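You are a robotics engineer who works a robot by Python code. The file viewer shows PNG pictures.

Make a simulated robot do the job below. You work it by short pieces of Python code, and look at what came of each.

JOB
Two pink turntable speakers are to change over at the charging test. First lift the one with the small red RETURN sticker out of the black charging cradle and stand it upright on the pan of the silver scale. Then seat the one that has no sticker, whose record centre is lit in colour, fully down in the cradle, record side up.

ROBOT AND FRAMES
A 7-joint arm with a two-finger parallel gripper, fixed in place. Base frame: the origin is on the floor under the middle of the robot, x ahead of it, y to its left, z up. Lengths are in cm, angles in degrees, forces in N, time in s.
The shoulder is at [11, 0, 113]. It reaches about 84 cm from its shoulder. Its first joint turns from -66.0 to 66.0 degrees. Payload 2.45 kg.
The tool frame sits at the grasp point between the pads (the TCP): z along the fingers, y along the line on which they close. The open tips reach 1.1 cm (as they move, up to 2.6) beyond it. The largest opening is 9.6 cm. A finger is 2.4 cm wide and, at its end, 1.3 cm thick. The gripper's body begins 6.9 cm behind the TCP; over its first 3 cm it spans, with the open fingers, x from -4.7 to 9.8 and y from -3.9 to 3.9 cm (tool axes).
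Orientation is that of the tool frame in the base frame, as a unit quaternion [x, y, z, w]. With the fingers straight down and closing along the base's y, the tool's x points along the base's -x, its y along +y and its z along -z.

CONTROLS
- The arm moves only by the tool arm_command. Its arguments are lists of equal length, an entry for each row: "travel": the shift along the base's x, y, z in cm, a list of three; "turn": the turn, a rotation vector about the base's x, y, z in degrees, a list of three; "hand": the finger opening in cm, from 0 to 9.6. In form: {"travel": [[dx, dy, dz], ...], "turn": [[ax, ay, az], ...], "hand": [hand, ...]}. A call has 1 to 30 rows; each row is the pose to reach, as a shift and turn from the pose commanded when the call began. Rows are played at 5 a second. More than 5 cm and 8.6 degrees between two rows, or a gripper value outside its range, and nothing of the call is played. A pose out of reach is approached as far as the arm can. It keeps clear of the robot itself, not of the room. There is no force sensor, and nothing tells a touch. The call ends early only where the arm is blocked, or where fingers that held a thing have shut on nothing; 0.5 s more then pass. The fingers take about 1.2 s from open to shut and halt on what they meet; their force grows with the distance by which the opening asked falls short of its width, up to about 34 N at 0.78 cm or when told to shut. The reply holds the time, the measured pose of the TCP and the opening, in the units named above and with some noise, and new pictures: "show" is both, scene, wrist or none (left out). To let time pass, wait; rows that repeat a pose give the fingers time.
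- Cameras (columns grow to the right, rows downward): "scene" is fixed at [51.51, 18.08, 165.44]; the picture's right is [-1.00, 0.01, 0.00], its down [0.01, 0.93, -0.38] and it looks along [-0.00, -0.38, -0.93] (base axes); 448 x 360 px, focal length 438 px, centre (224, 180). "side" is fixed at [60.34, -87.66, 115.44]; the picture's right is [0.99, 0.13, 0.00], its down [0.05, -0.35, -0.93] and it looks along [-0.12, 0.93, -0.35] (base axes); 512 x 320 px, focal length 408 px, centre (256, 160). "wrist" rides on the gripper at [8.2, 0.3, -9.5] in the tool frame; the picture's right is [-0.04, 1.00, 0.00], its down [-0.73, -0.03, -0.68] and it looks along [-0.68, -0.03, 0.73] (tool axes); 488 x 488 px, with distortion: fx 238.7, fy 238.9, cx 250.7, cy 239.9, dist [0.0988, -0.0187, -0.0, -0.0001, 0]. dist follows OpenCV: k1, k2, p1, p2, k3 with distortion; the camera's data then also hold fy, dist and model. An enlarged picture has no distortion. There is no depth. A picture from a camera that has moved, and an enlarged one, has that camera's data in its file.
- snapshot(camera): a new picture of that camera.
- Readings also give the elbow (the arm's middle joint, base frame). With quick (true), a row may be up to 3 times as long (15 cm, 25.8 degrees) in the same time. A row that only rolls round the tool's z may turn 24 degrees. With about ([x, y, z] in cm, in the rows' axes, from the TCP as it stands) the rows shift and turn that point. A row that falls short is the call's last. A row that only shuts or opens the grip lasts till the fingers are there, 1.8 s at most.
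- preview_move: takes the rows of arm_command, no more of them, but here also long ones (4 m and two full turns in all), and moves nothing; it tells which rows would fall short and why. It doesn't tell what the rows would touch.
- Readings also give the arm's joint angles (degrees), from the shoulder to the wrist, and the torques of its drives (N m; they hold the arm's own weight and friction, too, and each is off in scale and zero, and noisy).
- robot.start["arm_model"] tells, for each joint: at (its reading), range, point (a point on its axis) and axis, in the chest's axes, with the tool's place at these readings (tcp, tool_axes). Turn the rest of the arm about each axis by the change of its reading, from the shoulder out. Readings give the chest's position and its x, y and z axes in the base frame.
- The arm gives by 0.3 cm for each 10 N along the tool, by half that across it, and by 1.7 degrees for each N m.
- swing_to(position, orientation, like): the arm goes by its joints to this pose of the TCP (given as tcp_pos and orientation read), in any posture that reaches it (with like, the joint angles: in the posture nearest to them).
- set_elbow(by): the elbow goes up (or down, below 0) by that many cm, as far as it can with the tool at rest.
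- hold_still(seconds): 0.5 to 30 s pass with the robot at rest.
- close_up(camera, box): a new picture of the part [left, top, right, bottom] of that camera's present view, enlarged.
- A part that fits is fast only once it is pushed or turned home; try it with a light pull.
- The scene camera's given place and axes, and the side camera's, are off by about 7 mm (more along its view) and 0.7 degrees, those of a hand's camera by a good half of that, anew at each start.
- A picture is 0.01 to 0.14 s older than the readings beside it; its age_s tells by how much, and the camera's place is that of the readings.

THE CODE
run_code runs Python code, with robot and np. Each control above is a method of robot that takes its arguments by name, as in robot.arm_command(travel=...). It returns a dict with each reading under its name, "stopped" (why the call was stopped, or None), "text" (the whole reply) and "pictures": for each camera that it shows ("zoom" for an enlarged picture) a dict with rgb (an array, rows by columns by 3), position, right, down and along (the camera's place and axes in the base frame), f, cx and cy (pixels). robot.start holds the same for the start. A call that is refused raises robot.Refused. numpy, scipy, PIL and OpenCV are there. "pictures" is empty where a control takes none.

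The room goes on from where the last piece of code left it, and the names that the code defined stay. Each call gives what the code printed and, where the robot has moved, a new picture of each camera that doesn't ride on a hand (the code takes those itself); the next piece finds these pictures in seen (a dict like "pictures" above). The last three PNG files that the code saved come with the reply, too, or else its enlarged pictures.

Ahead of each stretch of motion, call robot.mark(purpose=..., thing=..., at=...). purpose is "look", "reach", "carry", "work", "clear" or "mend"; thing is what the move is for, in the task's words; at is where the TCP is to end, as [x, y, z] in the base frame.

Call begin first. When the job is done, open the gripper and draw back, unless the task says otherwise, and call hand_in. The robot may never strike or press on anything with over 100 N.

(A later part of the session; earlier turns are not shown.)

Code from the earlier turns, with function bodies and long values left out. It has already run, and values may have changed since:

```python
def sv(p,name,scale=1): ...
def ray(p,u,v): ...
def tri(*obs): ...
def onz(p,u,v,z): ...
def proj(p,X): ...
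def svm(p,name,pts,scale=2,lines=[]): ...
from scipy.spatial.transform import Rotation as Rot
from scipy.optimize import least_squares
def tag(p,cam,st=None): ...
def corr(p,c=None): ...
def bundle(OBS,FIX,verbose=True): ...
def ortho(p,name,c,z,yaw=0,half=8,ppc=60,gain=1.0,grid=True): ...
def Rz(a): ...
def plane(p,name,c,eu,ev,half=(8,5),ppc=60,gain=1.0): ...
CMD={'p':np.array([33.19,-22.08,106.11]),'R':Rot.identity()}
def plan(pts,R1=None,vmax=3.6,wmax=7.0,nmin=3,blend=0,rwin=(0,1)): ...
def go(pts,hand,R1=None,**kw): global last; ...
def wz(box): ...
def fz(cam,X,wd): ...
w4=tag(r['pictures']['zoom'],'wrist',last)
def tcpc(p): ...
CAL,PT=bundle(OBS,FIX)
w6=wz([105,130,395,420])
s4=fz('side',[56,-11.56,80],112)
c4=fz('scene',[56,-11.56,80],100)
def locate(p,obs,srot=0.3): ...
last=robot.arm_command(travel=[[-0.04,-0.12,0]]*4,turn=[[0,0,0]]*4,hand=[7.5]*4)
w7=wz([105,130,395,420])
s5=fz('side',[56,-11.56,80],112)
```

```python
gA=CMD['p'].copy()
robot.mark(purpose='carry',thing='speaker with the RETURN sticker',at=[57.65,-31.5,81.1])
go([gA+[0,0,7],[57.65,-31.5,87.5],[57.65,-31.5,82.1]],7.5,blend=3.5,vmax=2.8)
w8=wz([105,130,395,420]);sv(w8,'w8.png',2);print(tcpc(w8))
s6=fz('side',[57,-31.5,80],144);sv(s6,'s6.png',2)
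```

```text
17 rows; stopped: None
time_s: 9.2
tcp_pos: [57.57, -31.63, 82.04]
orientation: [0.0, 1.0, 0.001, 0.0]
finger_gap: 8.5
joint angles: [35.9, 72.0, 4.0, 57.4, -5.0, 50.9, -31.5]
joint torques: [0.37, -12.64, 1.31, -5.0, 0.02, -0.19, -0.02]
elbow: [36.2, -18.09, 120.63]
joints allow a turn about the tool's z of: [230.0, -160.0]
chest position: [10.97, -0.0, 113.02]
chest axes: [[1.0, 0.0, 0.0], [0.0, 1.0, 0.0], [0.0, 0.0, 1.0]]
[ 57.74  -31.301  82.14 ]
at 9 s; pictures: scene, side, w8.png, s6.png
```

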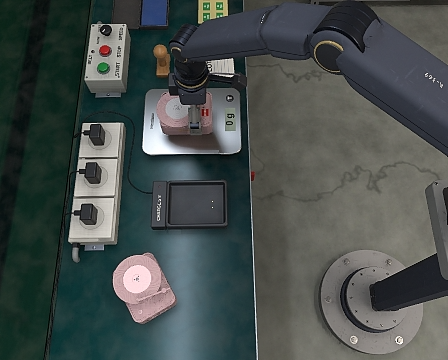

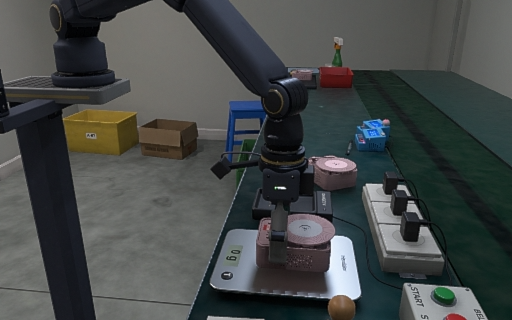

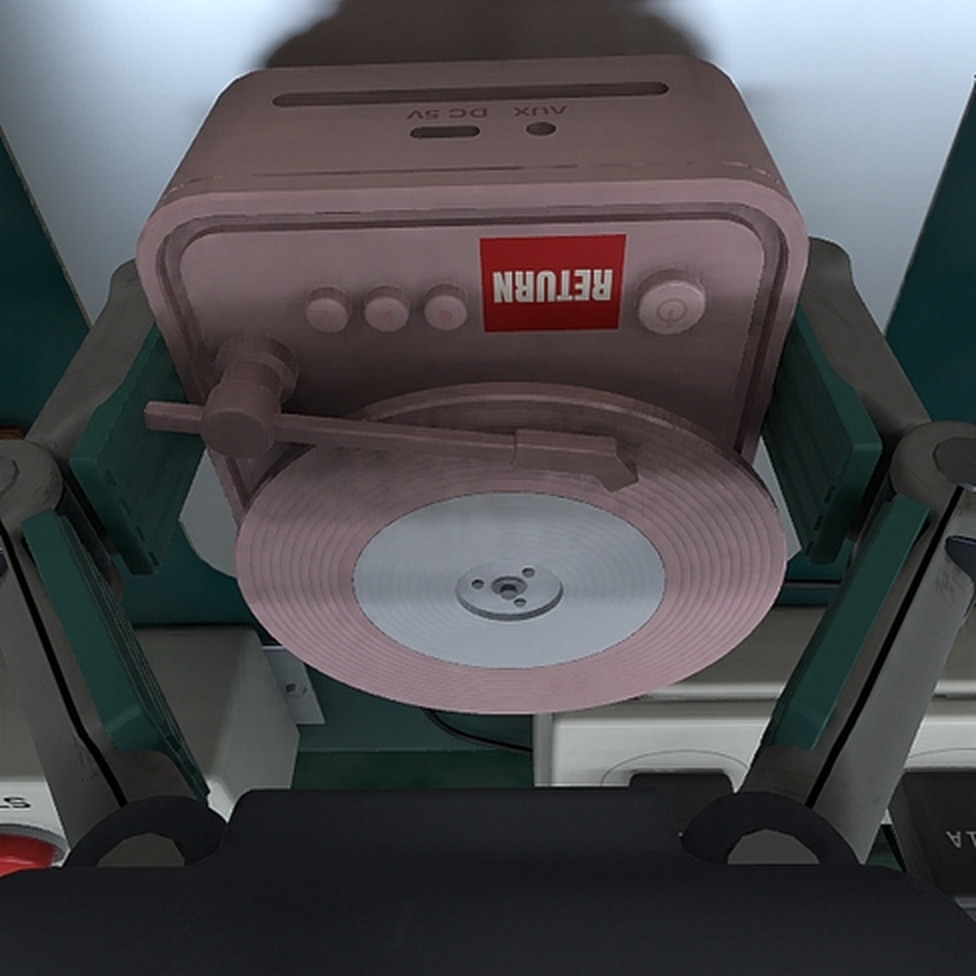

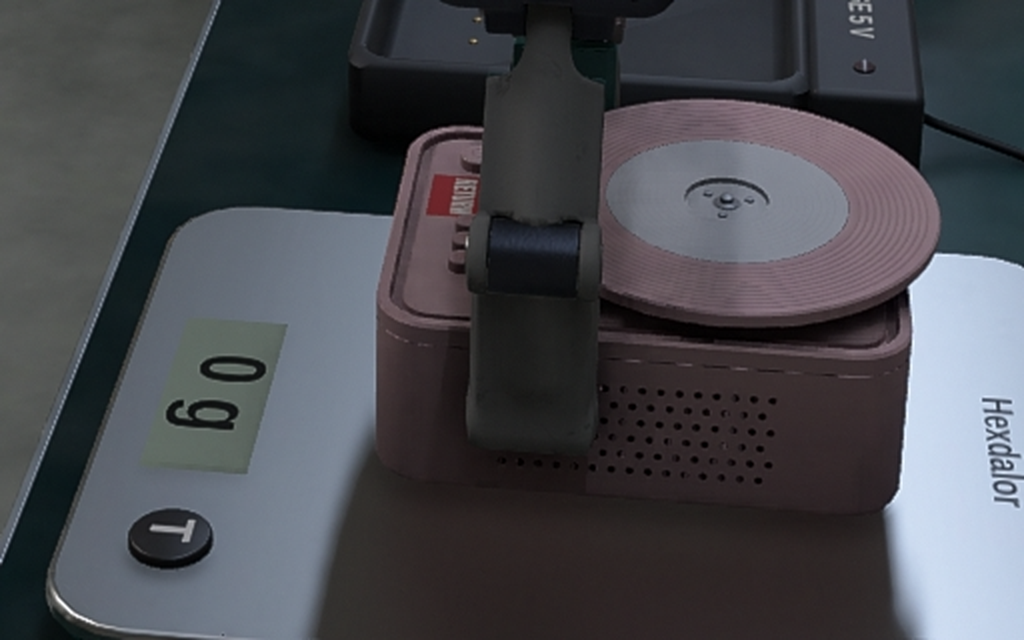

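```python
go([[57.65,-31.5,81.08]],7.5,vmax=0.4)
s7=fz('side',[57,-31.5,80],144);sv(s7,'s7.png',2)
c7=fz('scene',[58.5,-11.56,78],100);sv(c7,'c7.png',2)
```

```text
4 rows; stopped: None
time_s: 10.3
tcp_pos: [57.68, -31.5, 81.24]
orientation: [0.0, 1.0, 0.001, 0.001]
finger_gap: 8.5
joint angles: [35.9, 73.2, 4.0, 56.7, -5.0, 50.3, -31.5]
joint torques: [-0.74, -11.57, 1.16, -5.29, -0.07, -0.08, 0.06]
elbow: [36.77, -18.74, 119.55]
joints allow a turn about the tool's z of: [230.0, -160.0]
chest position: [10.97, -0.0, 113.02]
chest axes: [[1.0, 0.0, 0.0], [0.0, 1.0, 0.0], [0.0, 0.0, 1.0]]
at 10 s; pictures: scene, side, s7.png, c7.png
```

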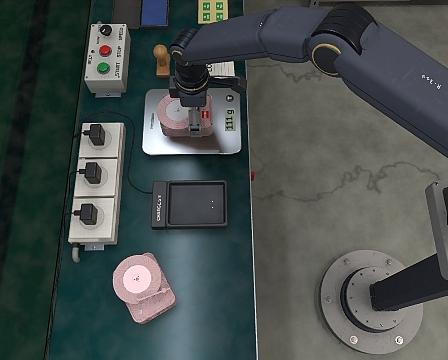

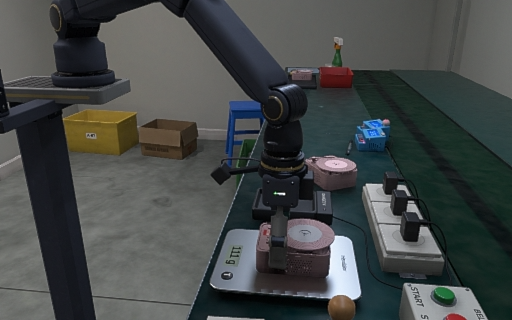

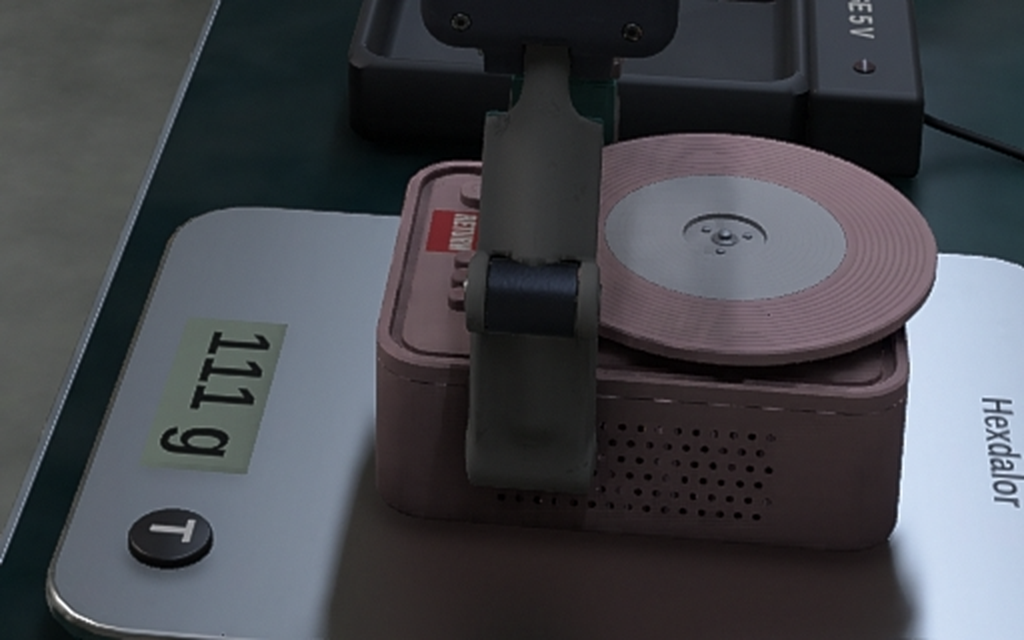

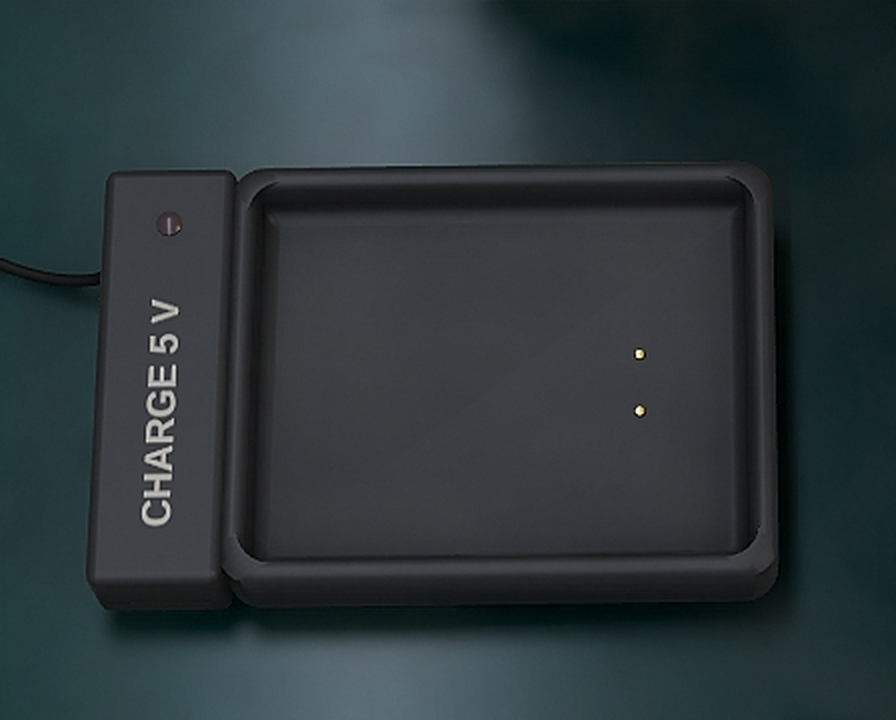

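```python
A=np.array([PT['A'+k] for k in('sp','piv','pow','b3')]);B=np.array([PT['B'+k] for k in('sp','piv','pow','b3')])
a=A-A.mean(0);b=B-B.mean(0)
yawB=np.degrees(np.arctan2((a[:,0]*b[:,1]-a[:,1]*b[:,0]).sum(),(a[:,:2]*b[:,:2]).sum()))
gB=B.mean(0)+Rz(yawB)@(np.array([55.27,-11.5,80.53])-A.mean(0));print(yawB,gB)
RB=Rot.from_euler('z',yawB,degrees=True)
robot.mark(purpose='clear',thing='speaker with the RETURN sticker',at=[57.65,-31.5,86.5])
last=robot.arm_command(travel=[[0,0,0]],turn=[[0,0,0]],hand=[9.6]);print(last['finger_gap'])
assert last['finger_gap']>9.4
go([[57.65,-31.5,86.5]],9.6,vmax=2.2)
pts=[[58.2,-29.2,90],np.r_[gB[:2],90],np.r_[gB[:2],84.2]]
T,W,_,_=plan(pts,RB,blend=6,rwin=(0.03,0.88))
pv=robot.preview_move(travel=T.tolist(),turn=W.tolist(),hand=[9.6]*len(T))['text'];print(pv)
assert 'every row' in pv
robot.mark(purpose='reach',thing='speaker with no sticker',at=gB.round(2).tolist())
go(pts,9.6,RB,blend=6,rwin=(0.03,0.88))
w9=wz([145,85,355,295]);sv(w9,'w9.png',2);print(tcpc(w9))
s8=fz('side',[57,-31.5,80],144);sv(s8,'s8.png',2)
```

```text
-60.298559175883724 [66.245  7.58  79.3  ]
9.61
4 rows; stopped: None
time_s: 12.3
tcp_pos: [57.55, -31.7, 86.37]
orientation: [0.0, 1.0, 0.001, 0.001]
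finger_gap: 9.61
joint angles: [36.2, 66.2, 4.2, 60.2, -4.8, 53.7, -31.6]
joint torques: [0.18, -11.46, 1.37, -5.04, -0.02, -0.04, 0.0]
elbow: [35.9, -17.63, 123.19]
joints allow a turn about the tool's z of: [230.0, -160.0]
chest position: [10.97, -0.0, 113.02]
chest axes: [[1.0, 0.0, 0.0], [0.0, 1.0, 0.0], [0.0, 0.0, 1.0]]
every row is in reach
20 rows; stopped: None
time_s: 17.0
tcp_pos: [66.32, 7.34, 84.22]
orientation: [0.504, 0.864, 0.0, 0.001]
finger_gap: 9.61
joint angles: [-12.9, 68.3, -10.4, 61.5, 12.3, 51.0, 61.7]
joint torques: [-0.53, -10.9, -0.29, -4.77, 0.11, -0.08, 0.06]
elbow: [41.31, 6.37, 122.39]
joints allow a turn about the tool's z of: [130.0, -270.0]
chest position: [10.97, -0.0, 113.02]
chest axes: [[1.0, 0.0, 0.0], [0.0, 1.0, 0.0], [0.0, 0.0, 1.0]]
[66.41   7.339 84.154]
at 17 s; pictures: scene, side, w9.png, s8.png
```

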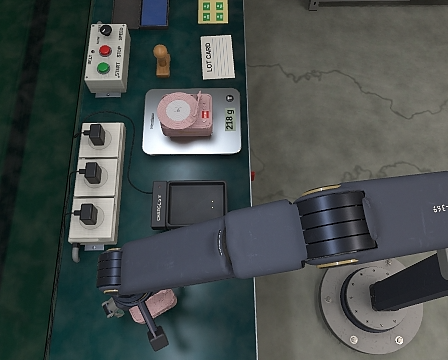

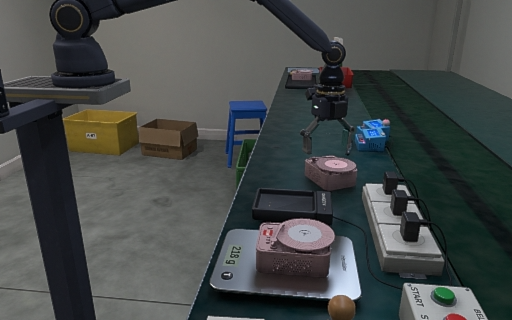

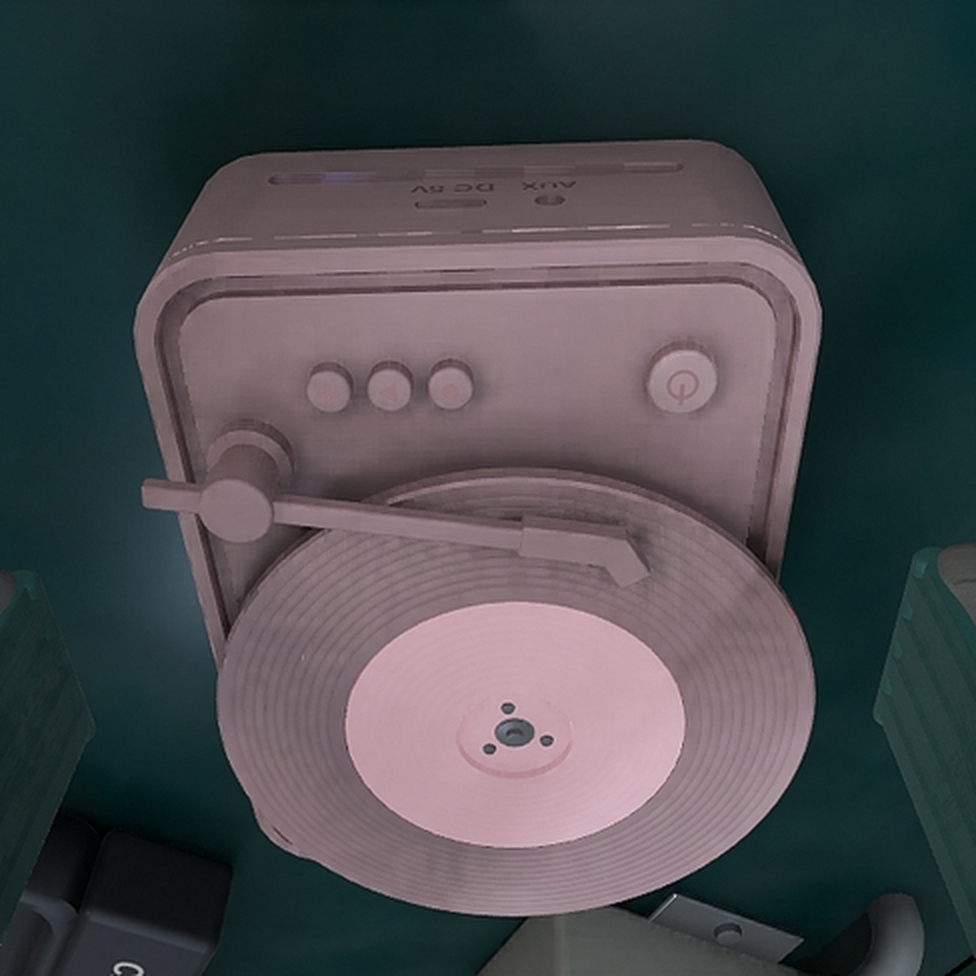

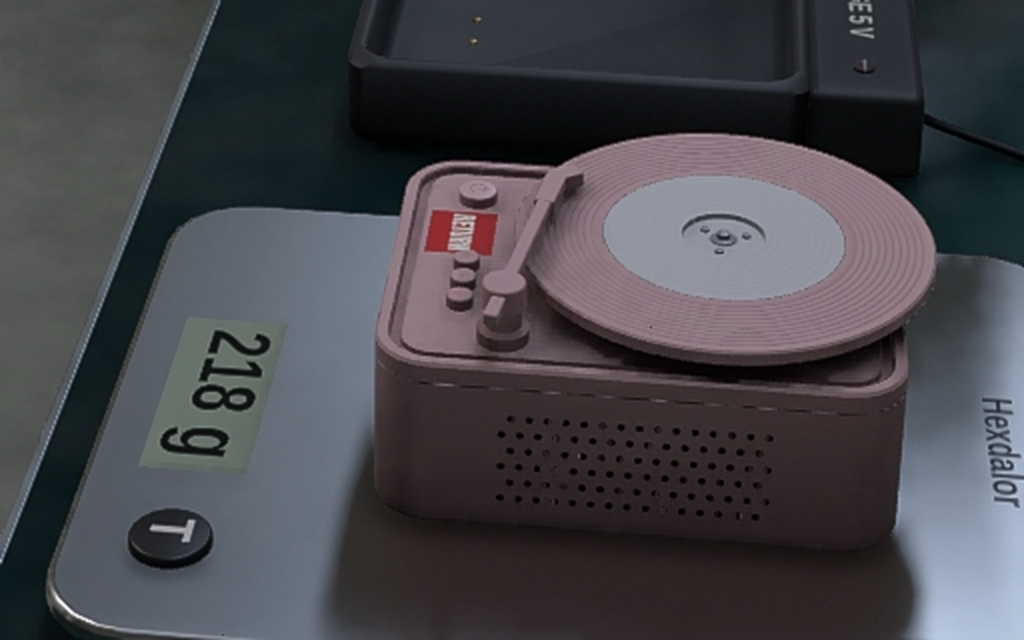

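```python
def toB(X): return B.mean(0)+Rz(yawB)@(np.array(X)-A.mean(0))
tB,rB=locate(w9,[(toB(PT['Asp']),514,733),(toB(PT['Apiv']),236,511),(toB(PT['Apow']),682,381),(toB(PT['Ab1']),329,391),(toB(PT['Ab3']),451,388)])
print('offset in speaker axes',Rz(-yawB)@(tB-gB), 'cam yaw',np.degrees(np.arctan2(w9['right'][1],w9['right'][0])-np.arctan2(w4['right'][1],w4['right'][0])))
ortho(c7,'oC.png',[57.46,-11.5],78.35,gain=2.2)
```

```text
tcp [66.241  7.5   84.155] rot [-0.04  -0.118  0.103] rms 0.4529476052349103
offset in speaker axes [ 0.068 -0.043  4.855] cam yaw -60.457771493361264
at 17 s; pictures: oC.png
```

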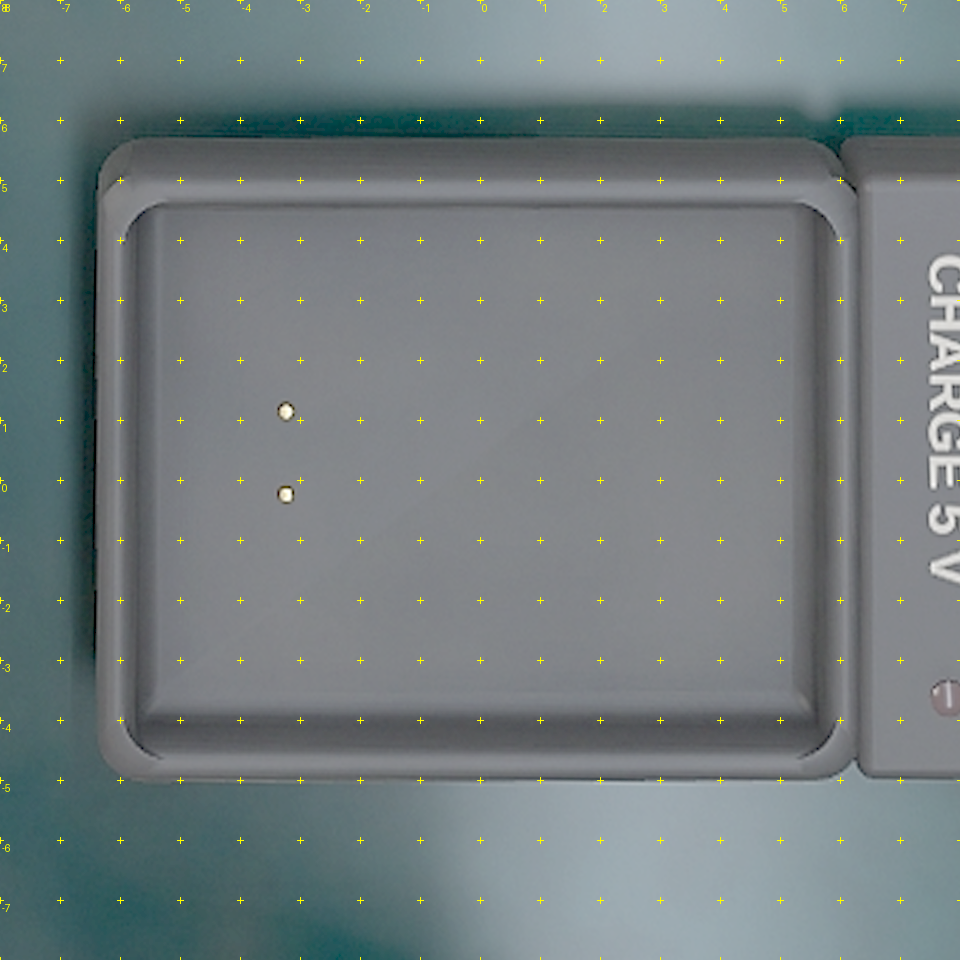

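```python
CMD['p']=tB.copy()
go([gB+[0,0,0.1]],9.6,vmax=1.6)
last=robot.arm_command(travel=[[0,0,0]],turn=[[0,0,0]],hand=[7.5]);print(last['text'])
w10=wz([105,130,395,420]);sv(w10,'w10.png',2)
s9=fz('side',[66.5,6,79],112);sv(s9,'s9.png',2)
```

```text
5 rows; stopped: None
time_s: 18.2
tcp_pos: [66.08, 7.6, 79.42]
orientation: [0.504, 0.864, -0.001, 0.001]
finger_gap: 9.61
joint angles: [-12.6, 74.8, -10.0, 57.9, 12.8, 48.2, 61.9]
joint torques: [-0.11, -11.93, 0.32, -4.05, 0.03, -0.15, -0.09]
elbow: [42.09, 6.35, 118.83]
joints allow a turn about the tool's z of: [130.0, -260.0]
chest position: [10.97, -0.0, 113.02]
chest axes: [[1.0, 0.0, 0.0], [0.0, 1.0, 0.0], [0.0, 0.0, 1.0]]
time_s: 19.2
tcp_pos: [66.05, 7.58, 79.46]
orientation: [0.504, 0.864, -0.001, 0.001]
finger_gap: 8.5
joint angles: [-12.6, 74.7, -10.0, 58.0, 12.8, 48.2, 61.9]
joint torques: [0.22, -11.43, 0.46, -4.81, 0.14, -0.28, -0.05]
elbow: [42.21, 6.56, 119.07]
joints allow a turn about the tool's z of: [130.0, -260.0]
chest position: [10.97, -0.0, 113.02]
chest axes: [[1.0, 0.0, 0.0], [0.0, 1.0, 0.0], [0.0, 0.0, 1.0]]
at 19 s; pictures: scene, side, w10.png, s9.png
```

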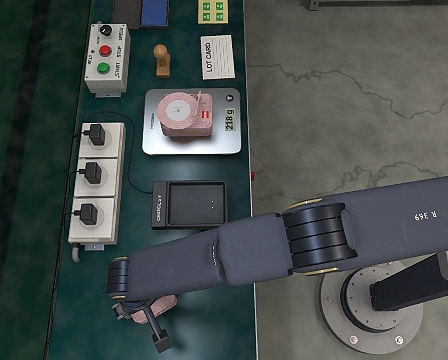

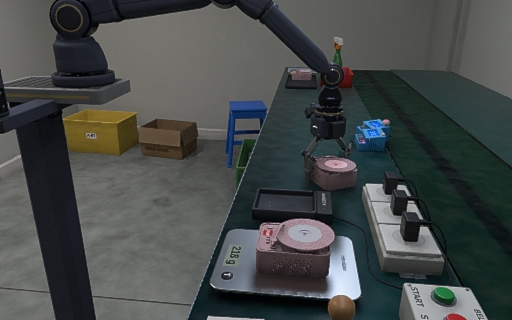

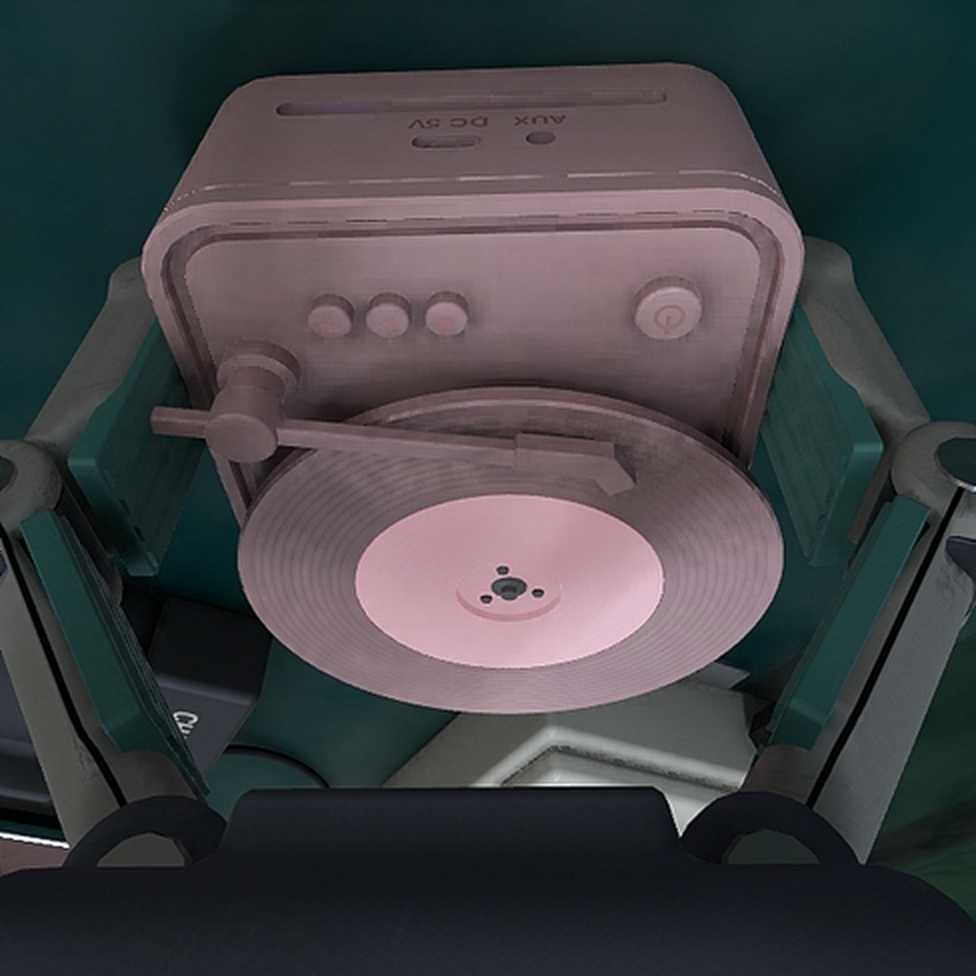

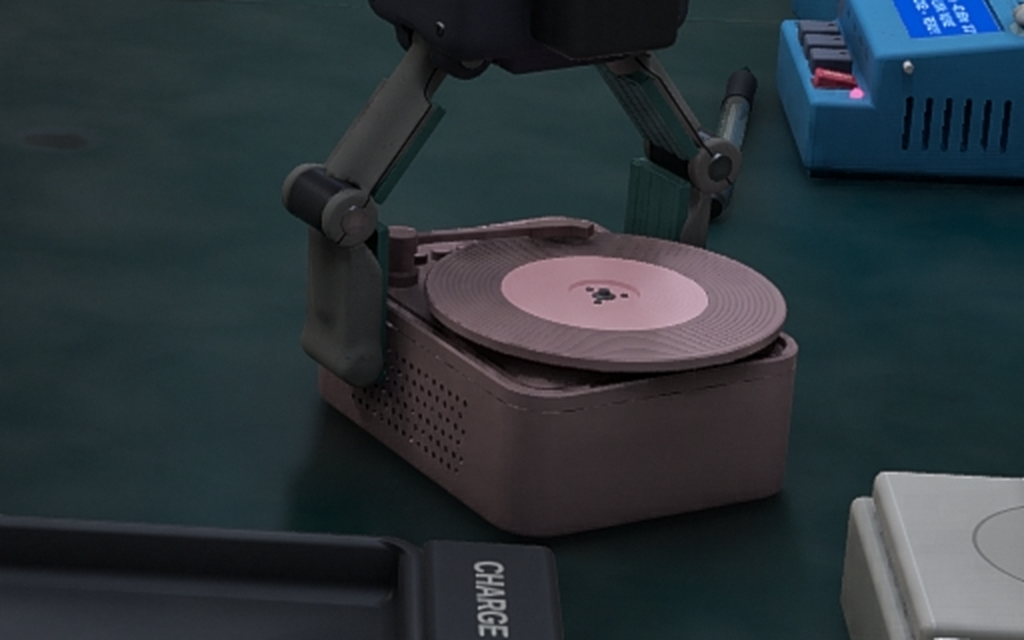

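```python
tG,rG=locate(w10,[(toB(PT['Asp']),510,591),(toB(PT['Apiv']),241,437),(toB(PT['Apow']),668,314),(toB(PT['Ab1']),329,321),(toB(PT['Ab3']),446,319)])
seat=A.mean(0)+Rz(-yawB)@(tG-B.mean(0));print('seat',seat)
seat[1]=-11.5
assert np.linalg.norm(seat-[55.27,-11.5,80.63])<0.4
p0=CMD['p'].copy()
robot.mark(purpose='carry',thing='speaker with no sticker',at=seat.round(2).tolist())
go([np.r_[p0[:2],87.3],np.r_[seat[:2],87.3],seat+[0,0,2.2]],7.5,Rot.identity(),blend=3.5,vmax=2.8,rwin=(0.15,0.92))
w11=wz([105,90,395,380]);sv(w11,'w11.png',2);print(tcpc(w11))
s10=fz('side',[56,-11.56,80],112);sv(s10,'s10.png',2)
c10=fz('scene',[56,-11.56,80],100);sv(c10,'c10.png',2)
```

```text
tcp [66.19   7.668 79.392] rot [ 0.066  0.07  -0.125] rms 0.46750684703419204
seat [ 55.166 -11.504  80.623]
18 rows; stopped: None
time_s: 23.1
tcp_pos: [55.22, -11.55, 82.8]
orientation: [0.002, 1.0, -0.002, 0.001]
finger_gap: 8.5
joint angles: [17.1, 55.9, 3.6, 94.0, -6.3, 30.2, -9.3]
joint torques: [0.37, -10.81, 1.56, -3.6, 0.02, -0.21, -0.03]
elbow: [37.97, -8.2, 128.94]
joints allow a turn about the tool's z of: [230.0, -200.0]
chest position: [10.97, -0.0, 113.02]
chest axes: [[1.0, 0.0, 0.0], [0.0, 1.0, 0.0], [0.0, 0.0, 1.0]]
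[ 55.168 -11.431  82.897]
at 23 s; pictures: scene, side, w11.png, s10.png, c10.png
```

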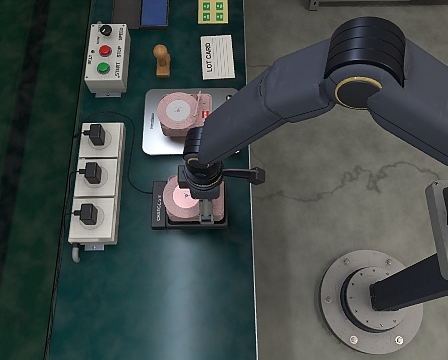

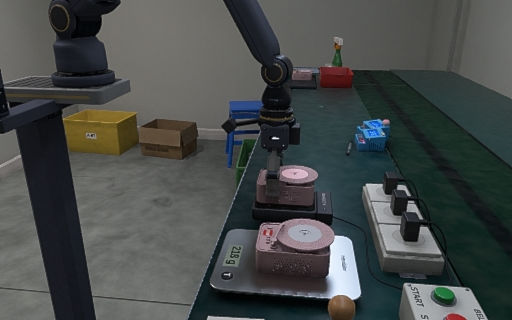

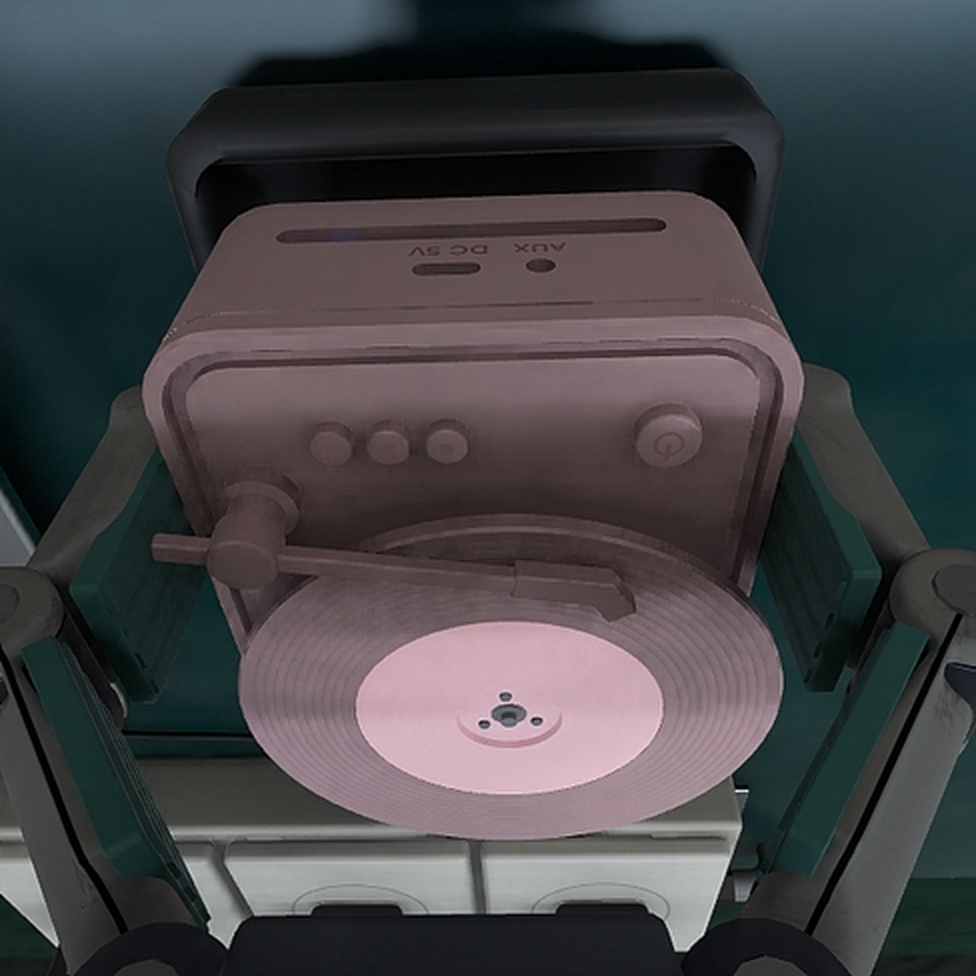

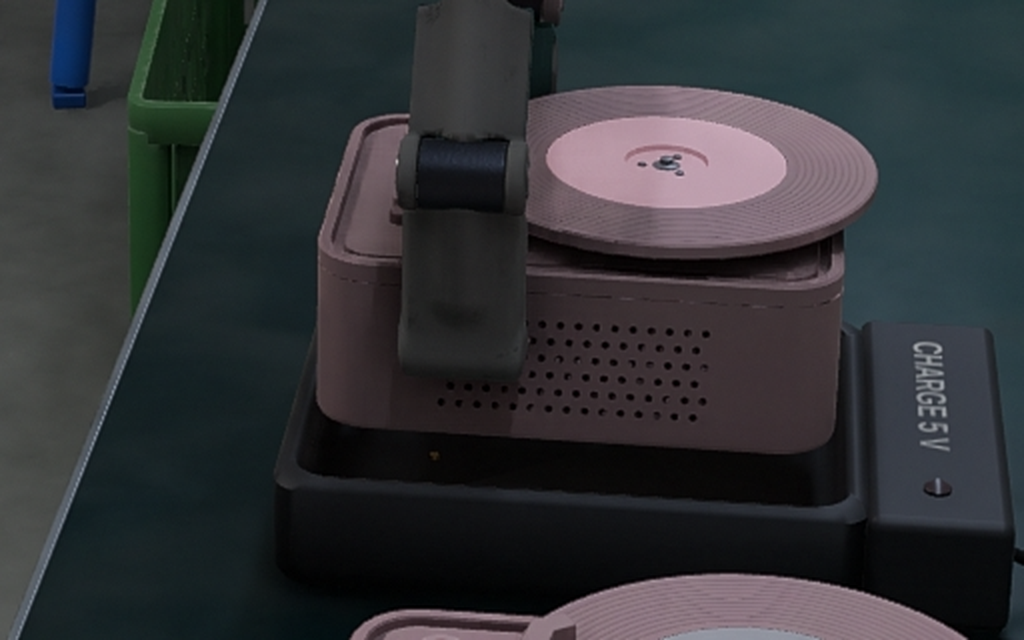

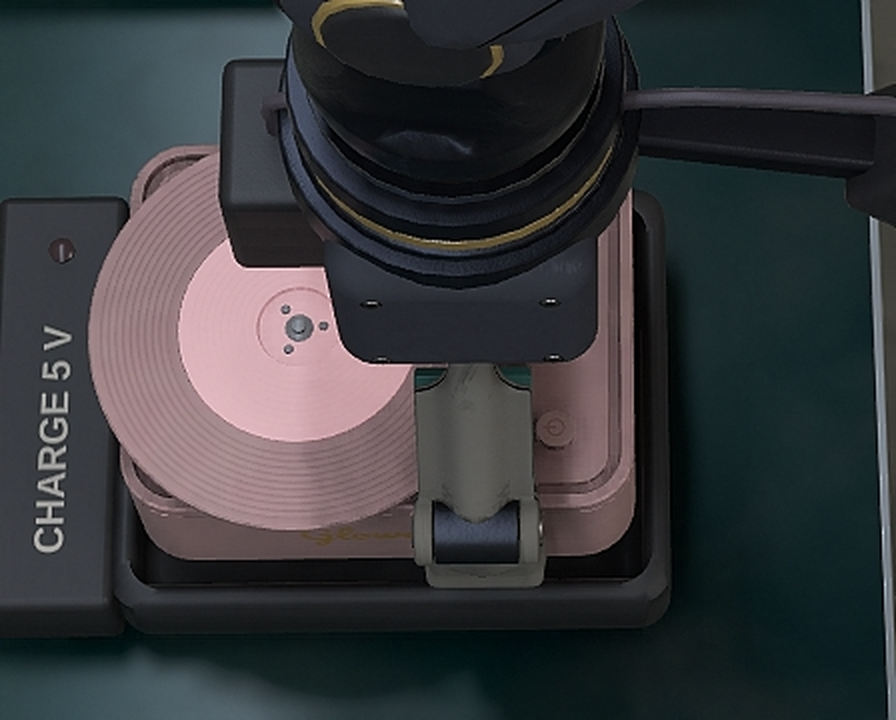

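```python
sp,e=tri((corr(s10),667/2,159/2),(corr(c10),299/2,326/2));print(sp-PT['Asp'],e)
sp0,e=tri((corr(s4),663/2,253/2),(corr(c4),307/2,359/2));print(sp0-PT['Asp'],e)
dz=(sp-sp0)[2]
print(onz(corr(c10),555/2,427/2,PT['Apow'][2]+dz)-onz(corr(c4),559/2,457/2,PT['Apow'][2]))
```

```text
[0.022 0.026 2.262] [0.02261070517768537, 0.022610705177668566]
[ 0.019 -0.003  0.018] [0.015143611086076338, 0.015143611086061756]
[0.043 0.044 2.244]
at 23 s; pictures: none, as the robot has not moved
```

```python
go([CMD['p']+[0,-0.02,-2.38]],7.5,vmax=0.65)
s11=fz('side',[56,-11.56,80],112);sv(s11,'s11.png',2)
c11=fz('scene',[56,-11.56,80],100);sv(c11,'c11.png',2)
```

```text
6 rows; stopped: None
time_s: 24.5
tcp_pos: [55.05, -11.47, 80.53]
orientation: [0.002, 1.0, 0.0, 0.001]
finger_gap: 8.5
joint angles: [17.1, 59.0, 3.5, 92.9, -6.4, 28.0, -9.4]
joint torques: [0.41, -9.82, 1.57, -2.89, 0.08, -0.2, -0.07]
elbow: [38.69, -8.44, 127.25]
joints allow a turn about the tool's z of: [230.0, -200.0]
chest position: [10.97, -0.0, 113.02]
chest axes: [[1.0, 0.0, 0.0], [0.0, 1.0, 0.0], [0.0, 0.0, 1.0]]
at 24 s; pictures: scene, side, s11.png, c11.png
```

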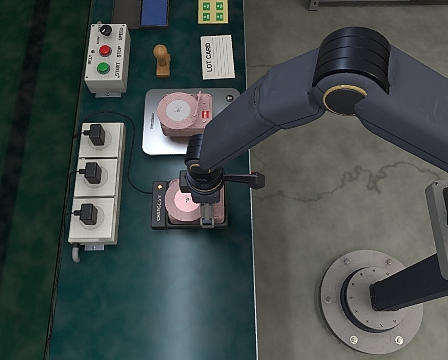

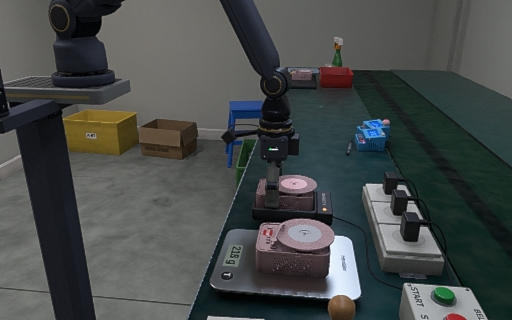

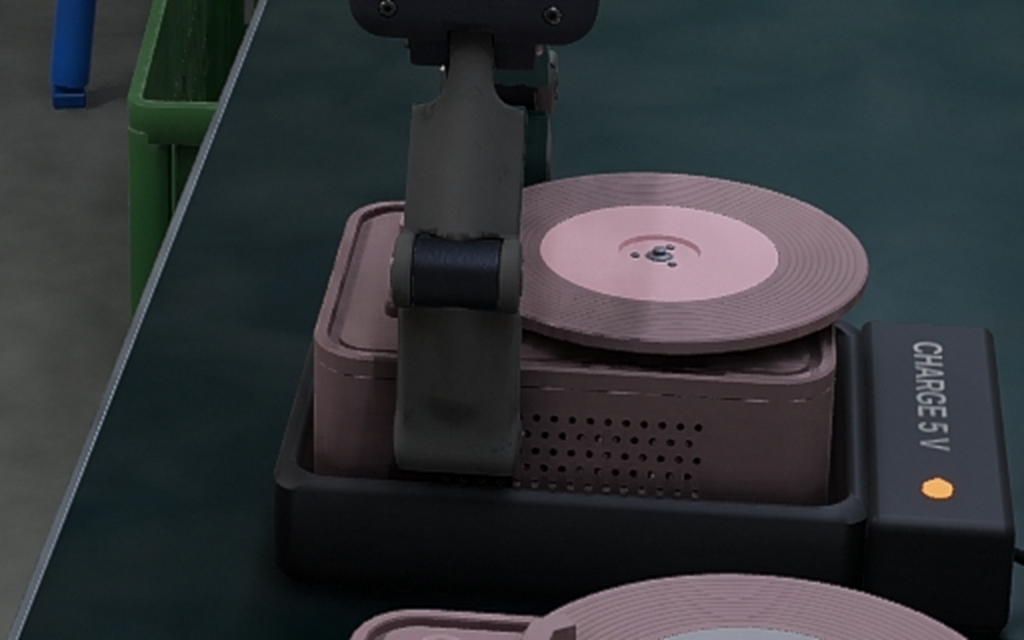

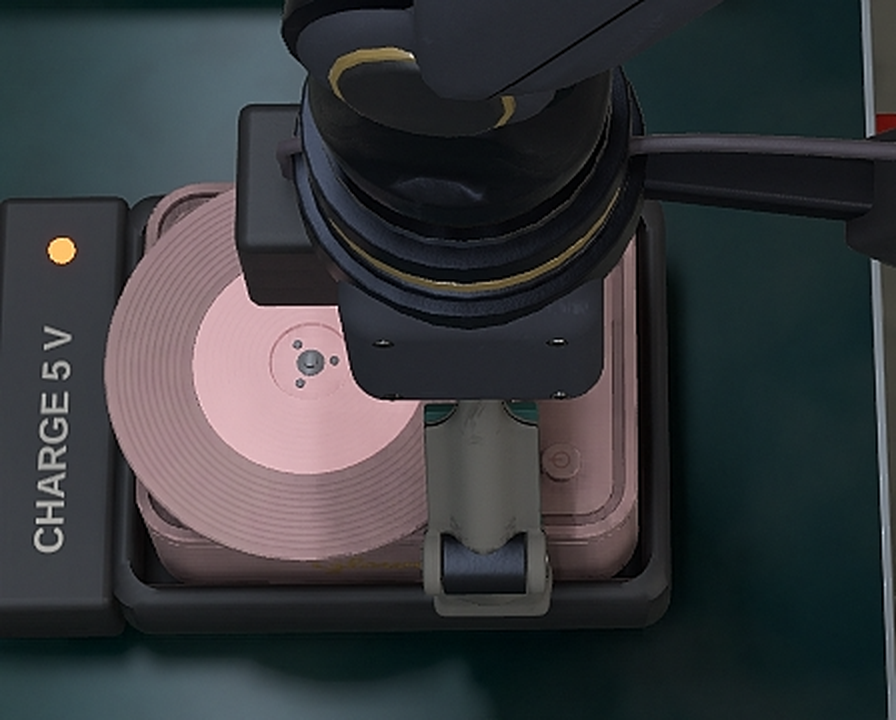

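```python
robot.mark(purpose='clear',thing='speaker with no sticker',at=[47,-11.5,98])
last=robot.arm_command(travel=[[0,0,0]],turn=[[0,0,0]],hand=[9.6]);print(last['finger_gap'])
assert last['finger_gap']>9.4
go([CMD['p']+[0,0,10],[47,-11.5,98]],9.6,blend=5)
s12=fz('side',[56,-11.56,80],112);sv(s12,'s12.png',2)
c12=fz('scene',[56,-11.56,80],100);sv(c12,'c12.png',2)
s13=fz('side',[58,-31.5,80],160);sv(s13,'s13.png',2)
```

```text
9.6
9 rows; stopped: None
time_s: 27.4
tcp_pos: [46.9, -11.43, 98.14]
orientation: [0.002, 1.0, 0.0, 0.001]
finger_gap: 9.6
joint angles: [22.6, 25.8, 5.9, 114.5, -3.9, 39.6, -14.1]
joint torques: [0.34, -7.06, 1.0, -4.31, 0.03, -0.08, -0.07]
elbow: [26.48, -6.04, 141.04]
joints allow a turn about the tool's z of: [240.0, -190.0]
chest position: [10.97, -0.0, 113.02]
chest axes: [[1.0, 0.0, 0.0], [0.0, 1.0, 0.0], [0.0, 0.0, 1.0]]
at 27 s; pictures: scene, side, s12.png, c12.png, s13.png
```

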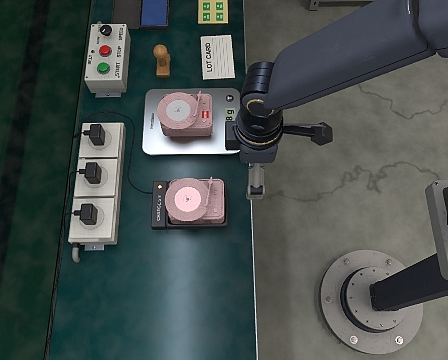

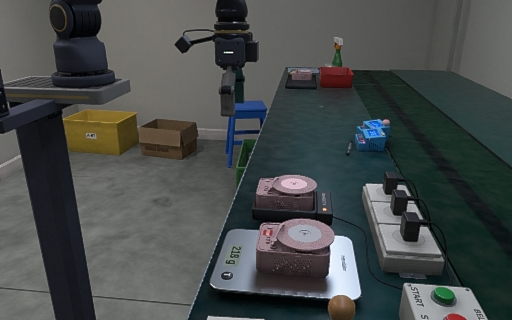

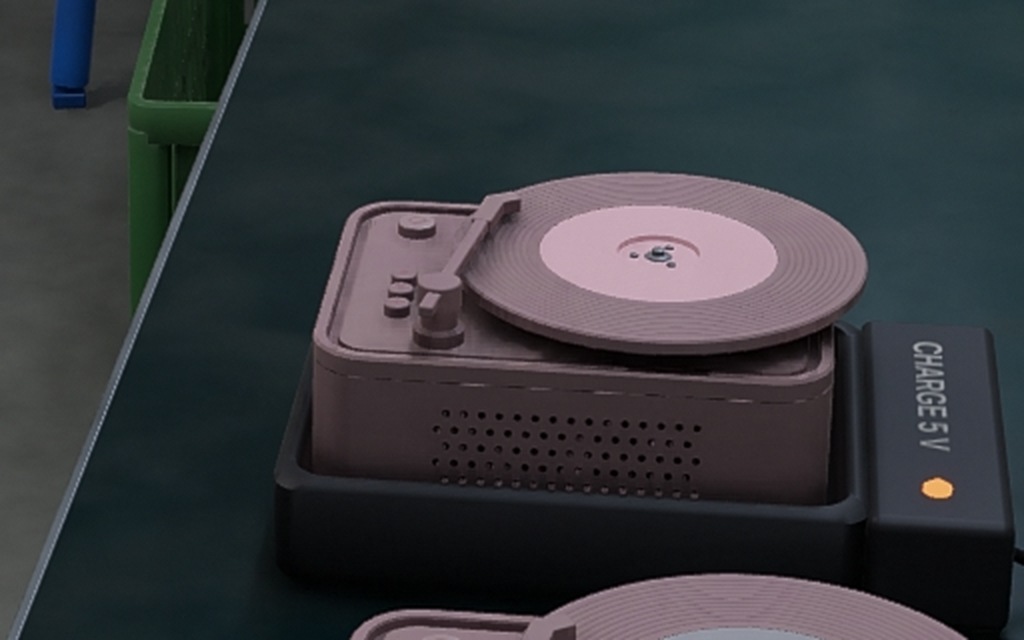

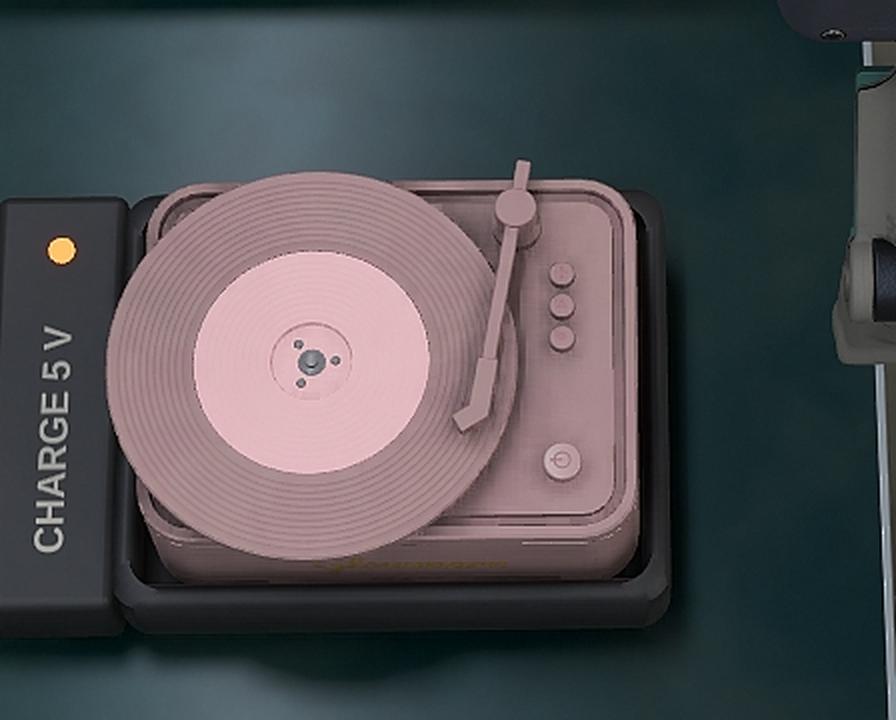

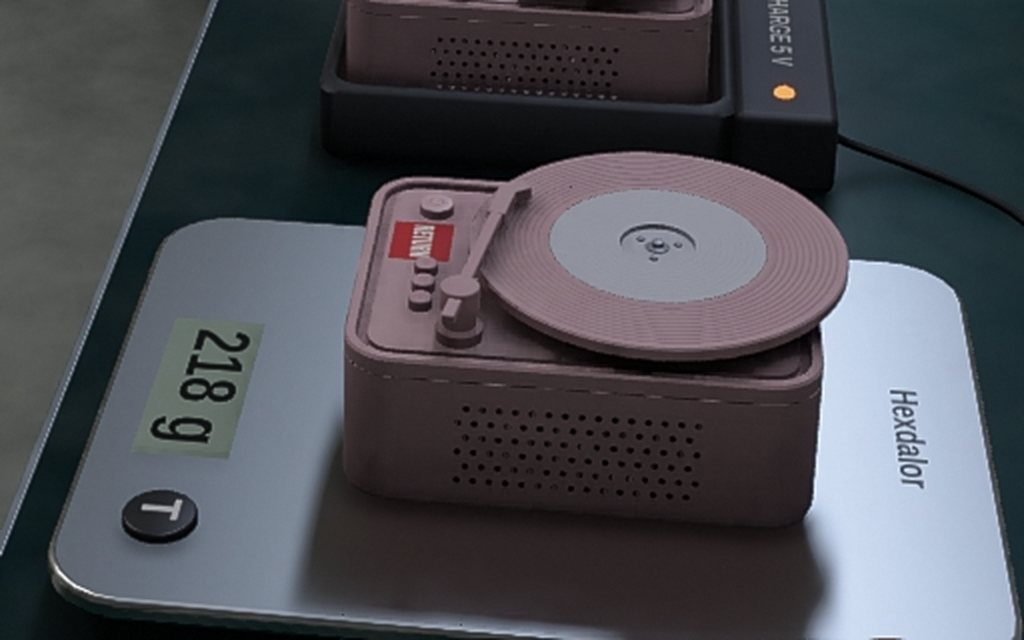

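Request:
hand_in()

```text
Handed in.
```

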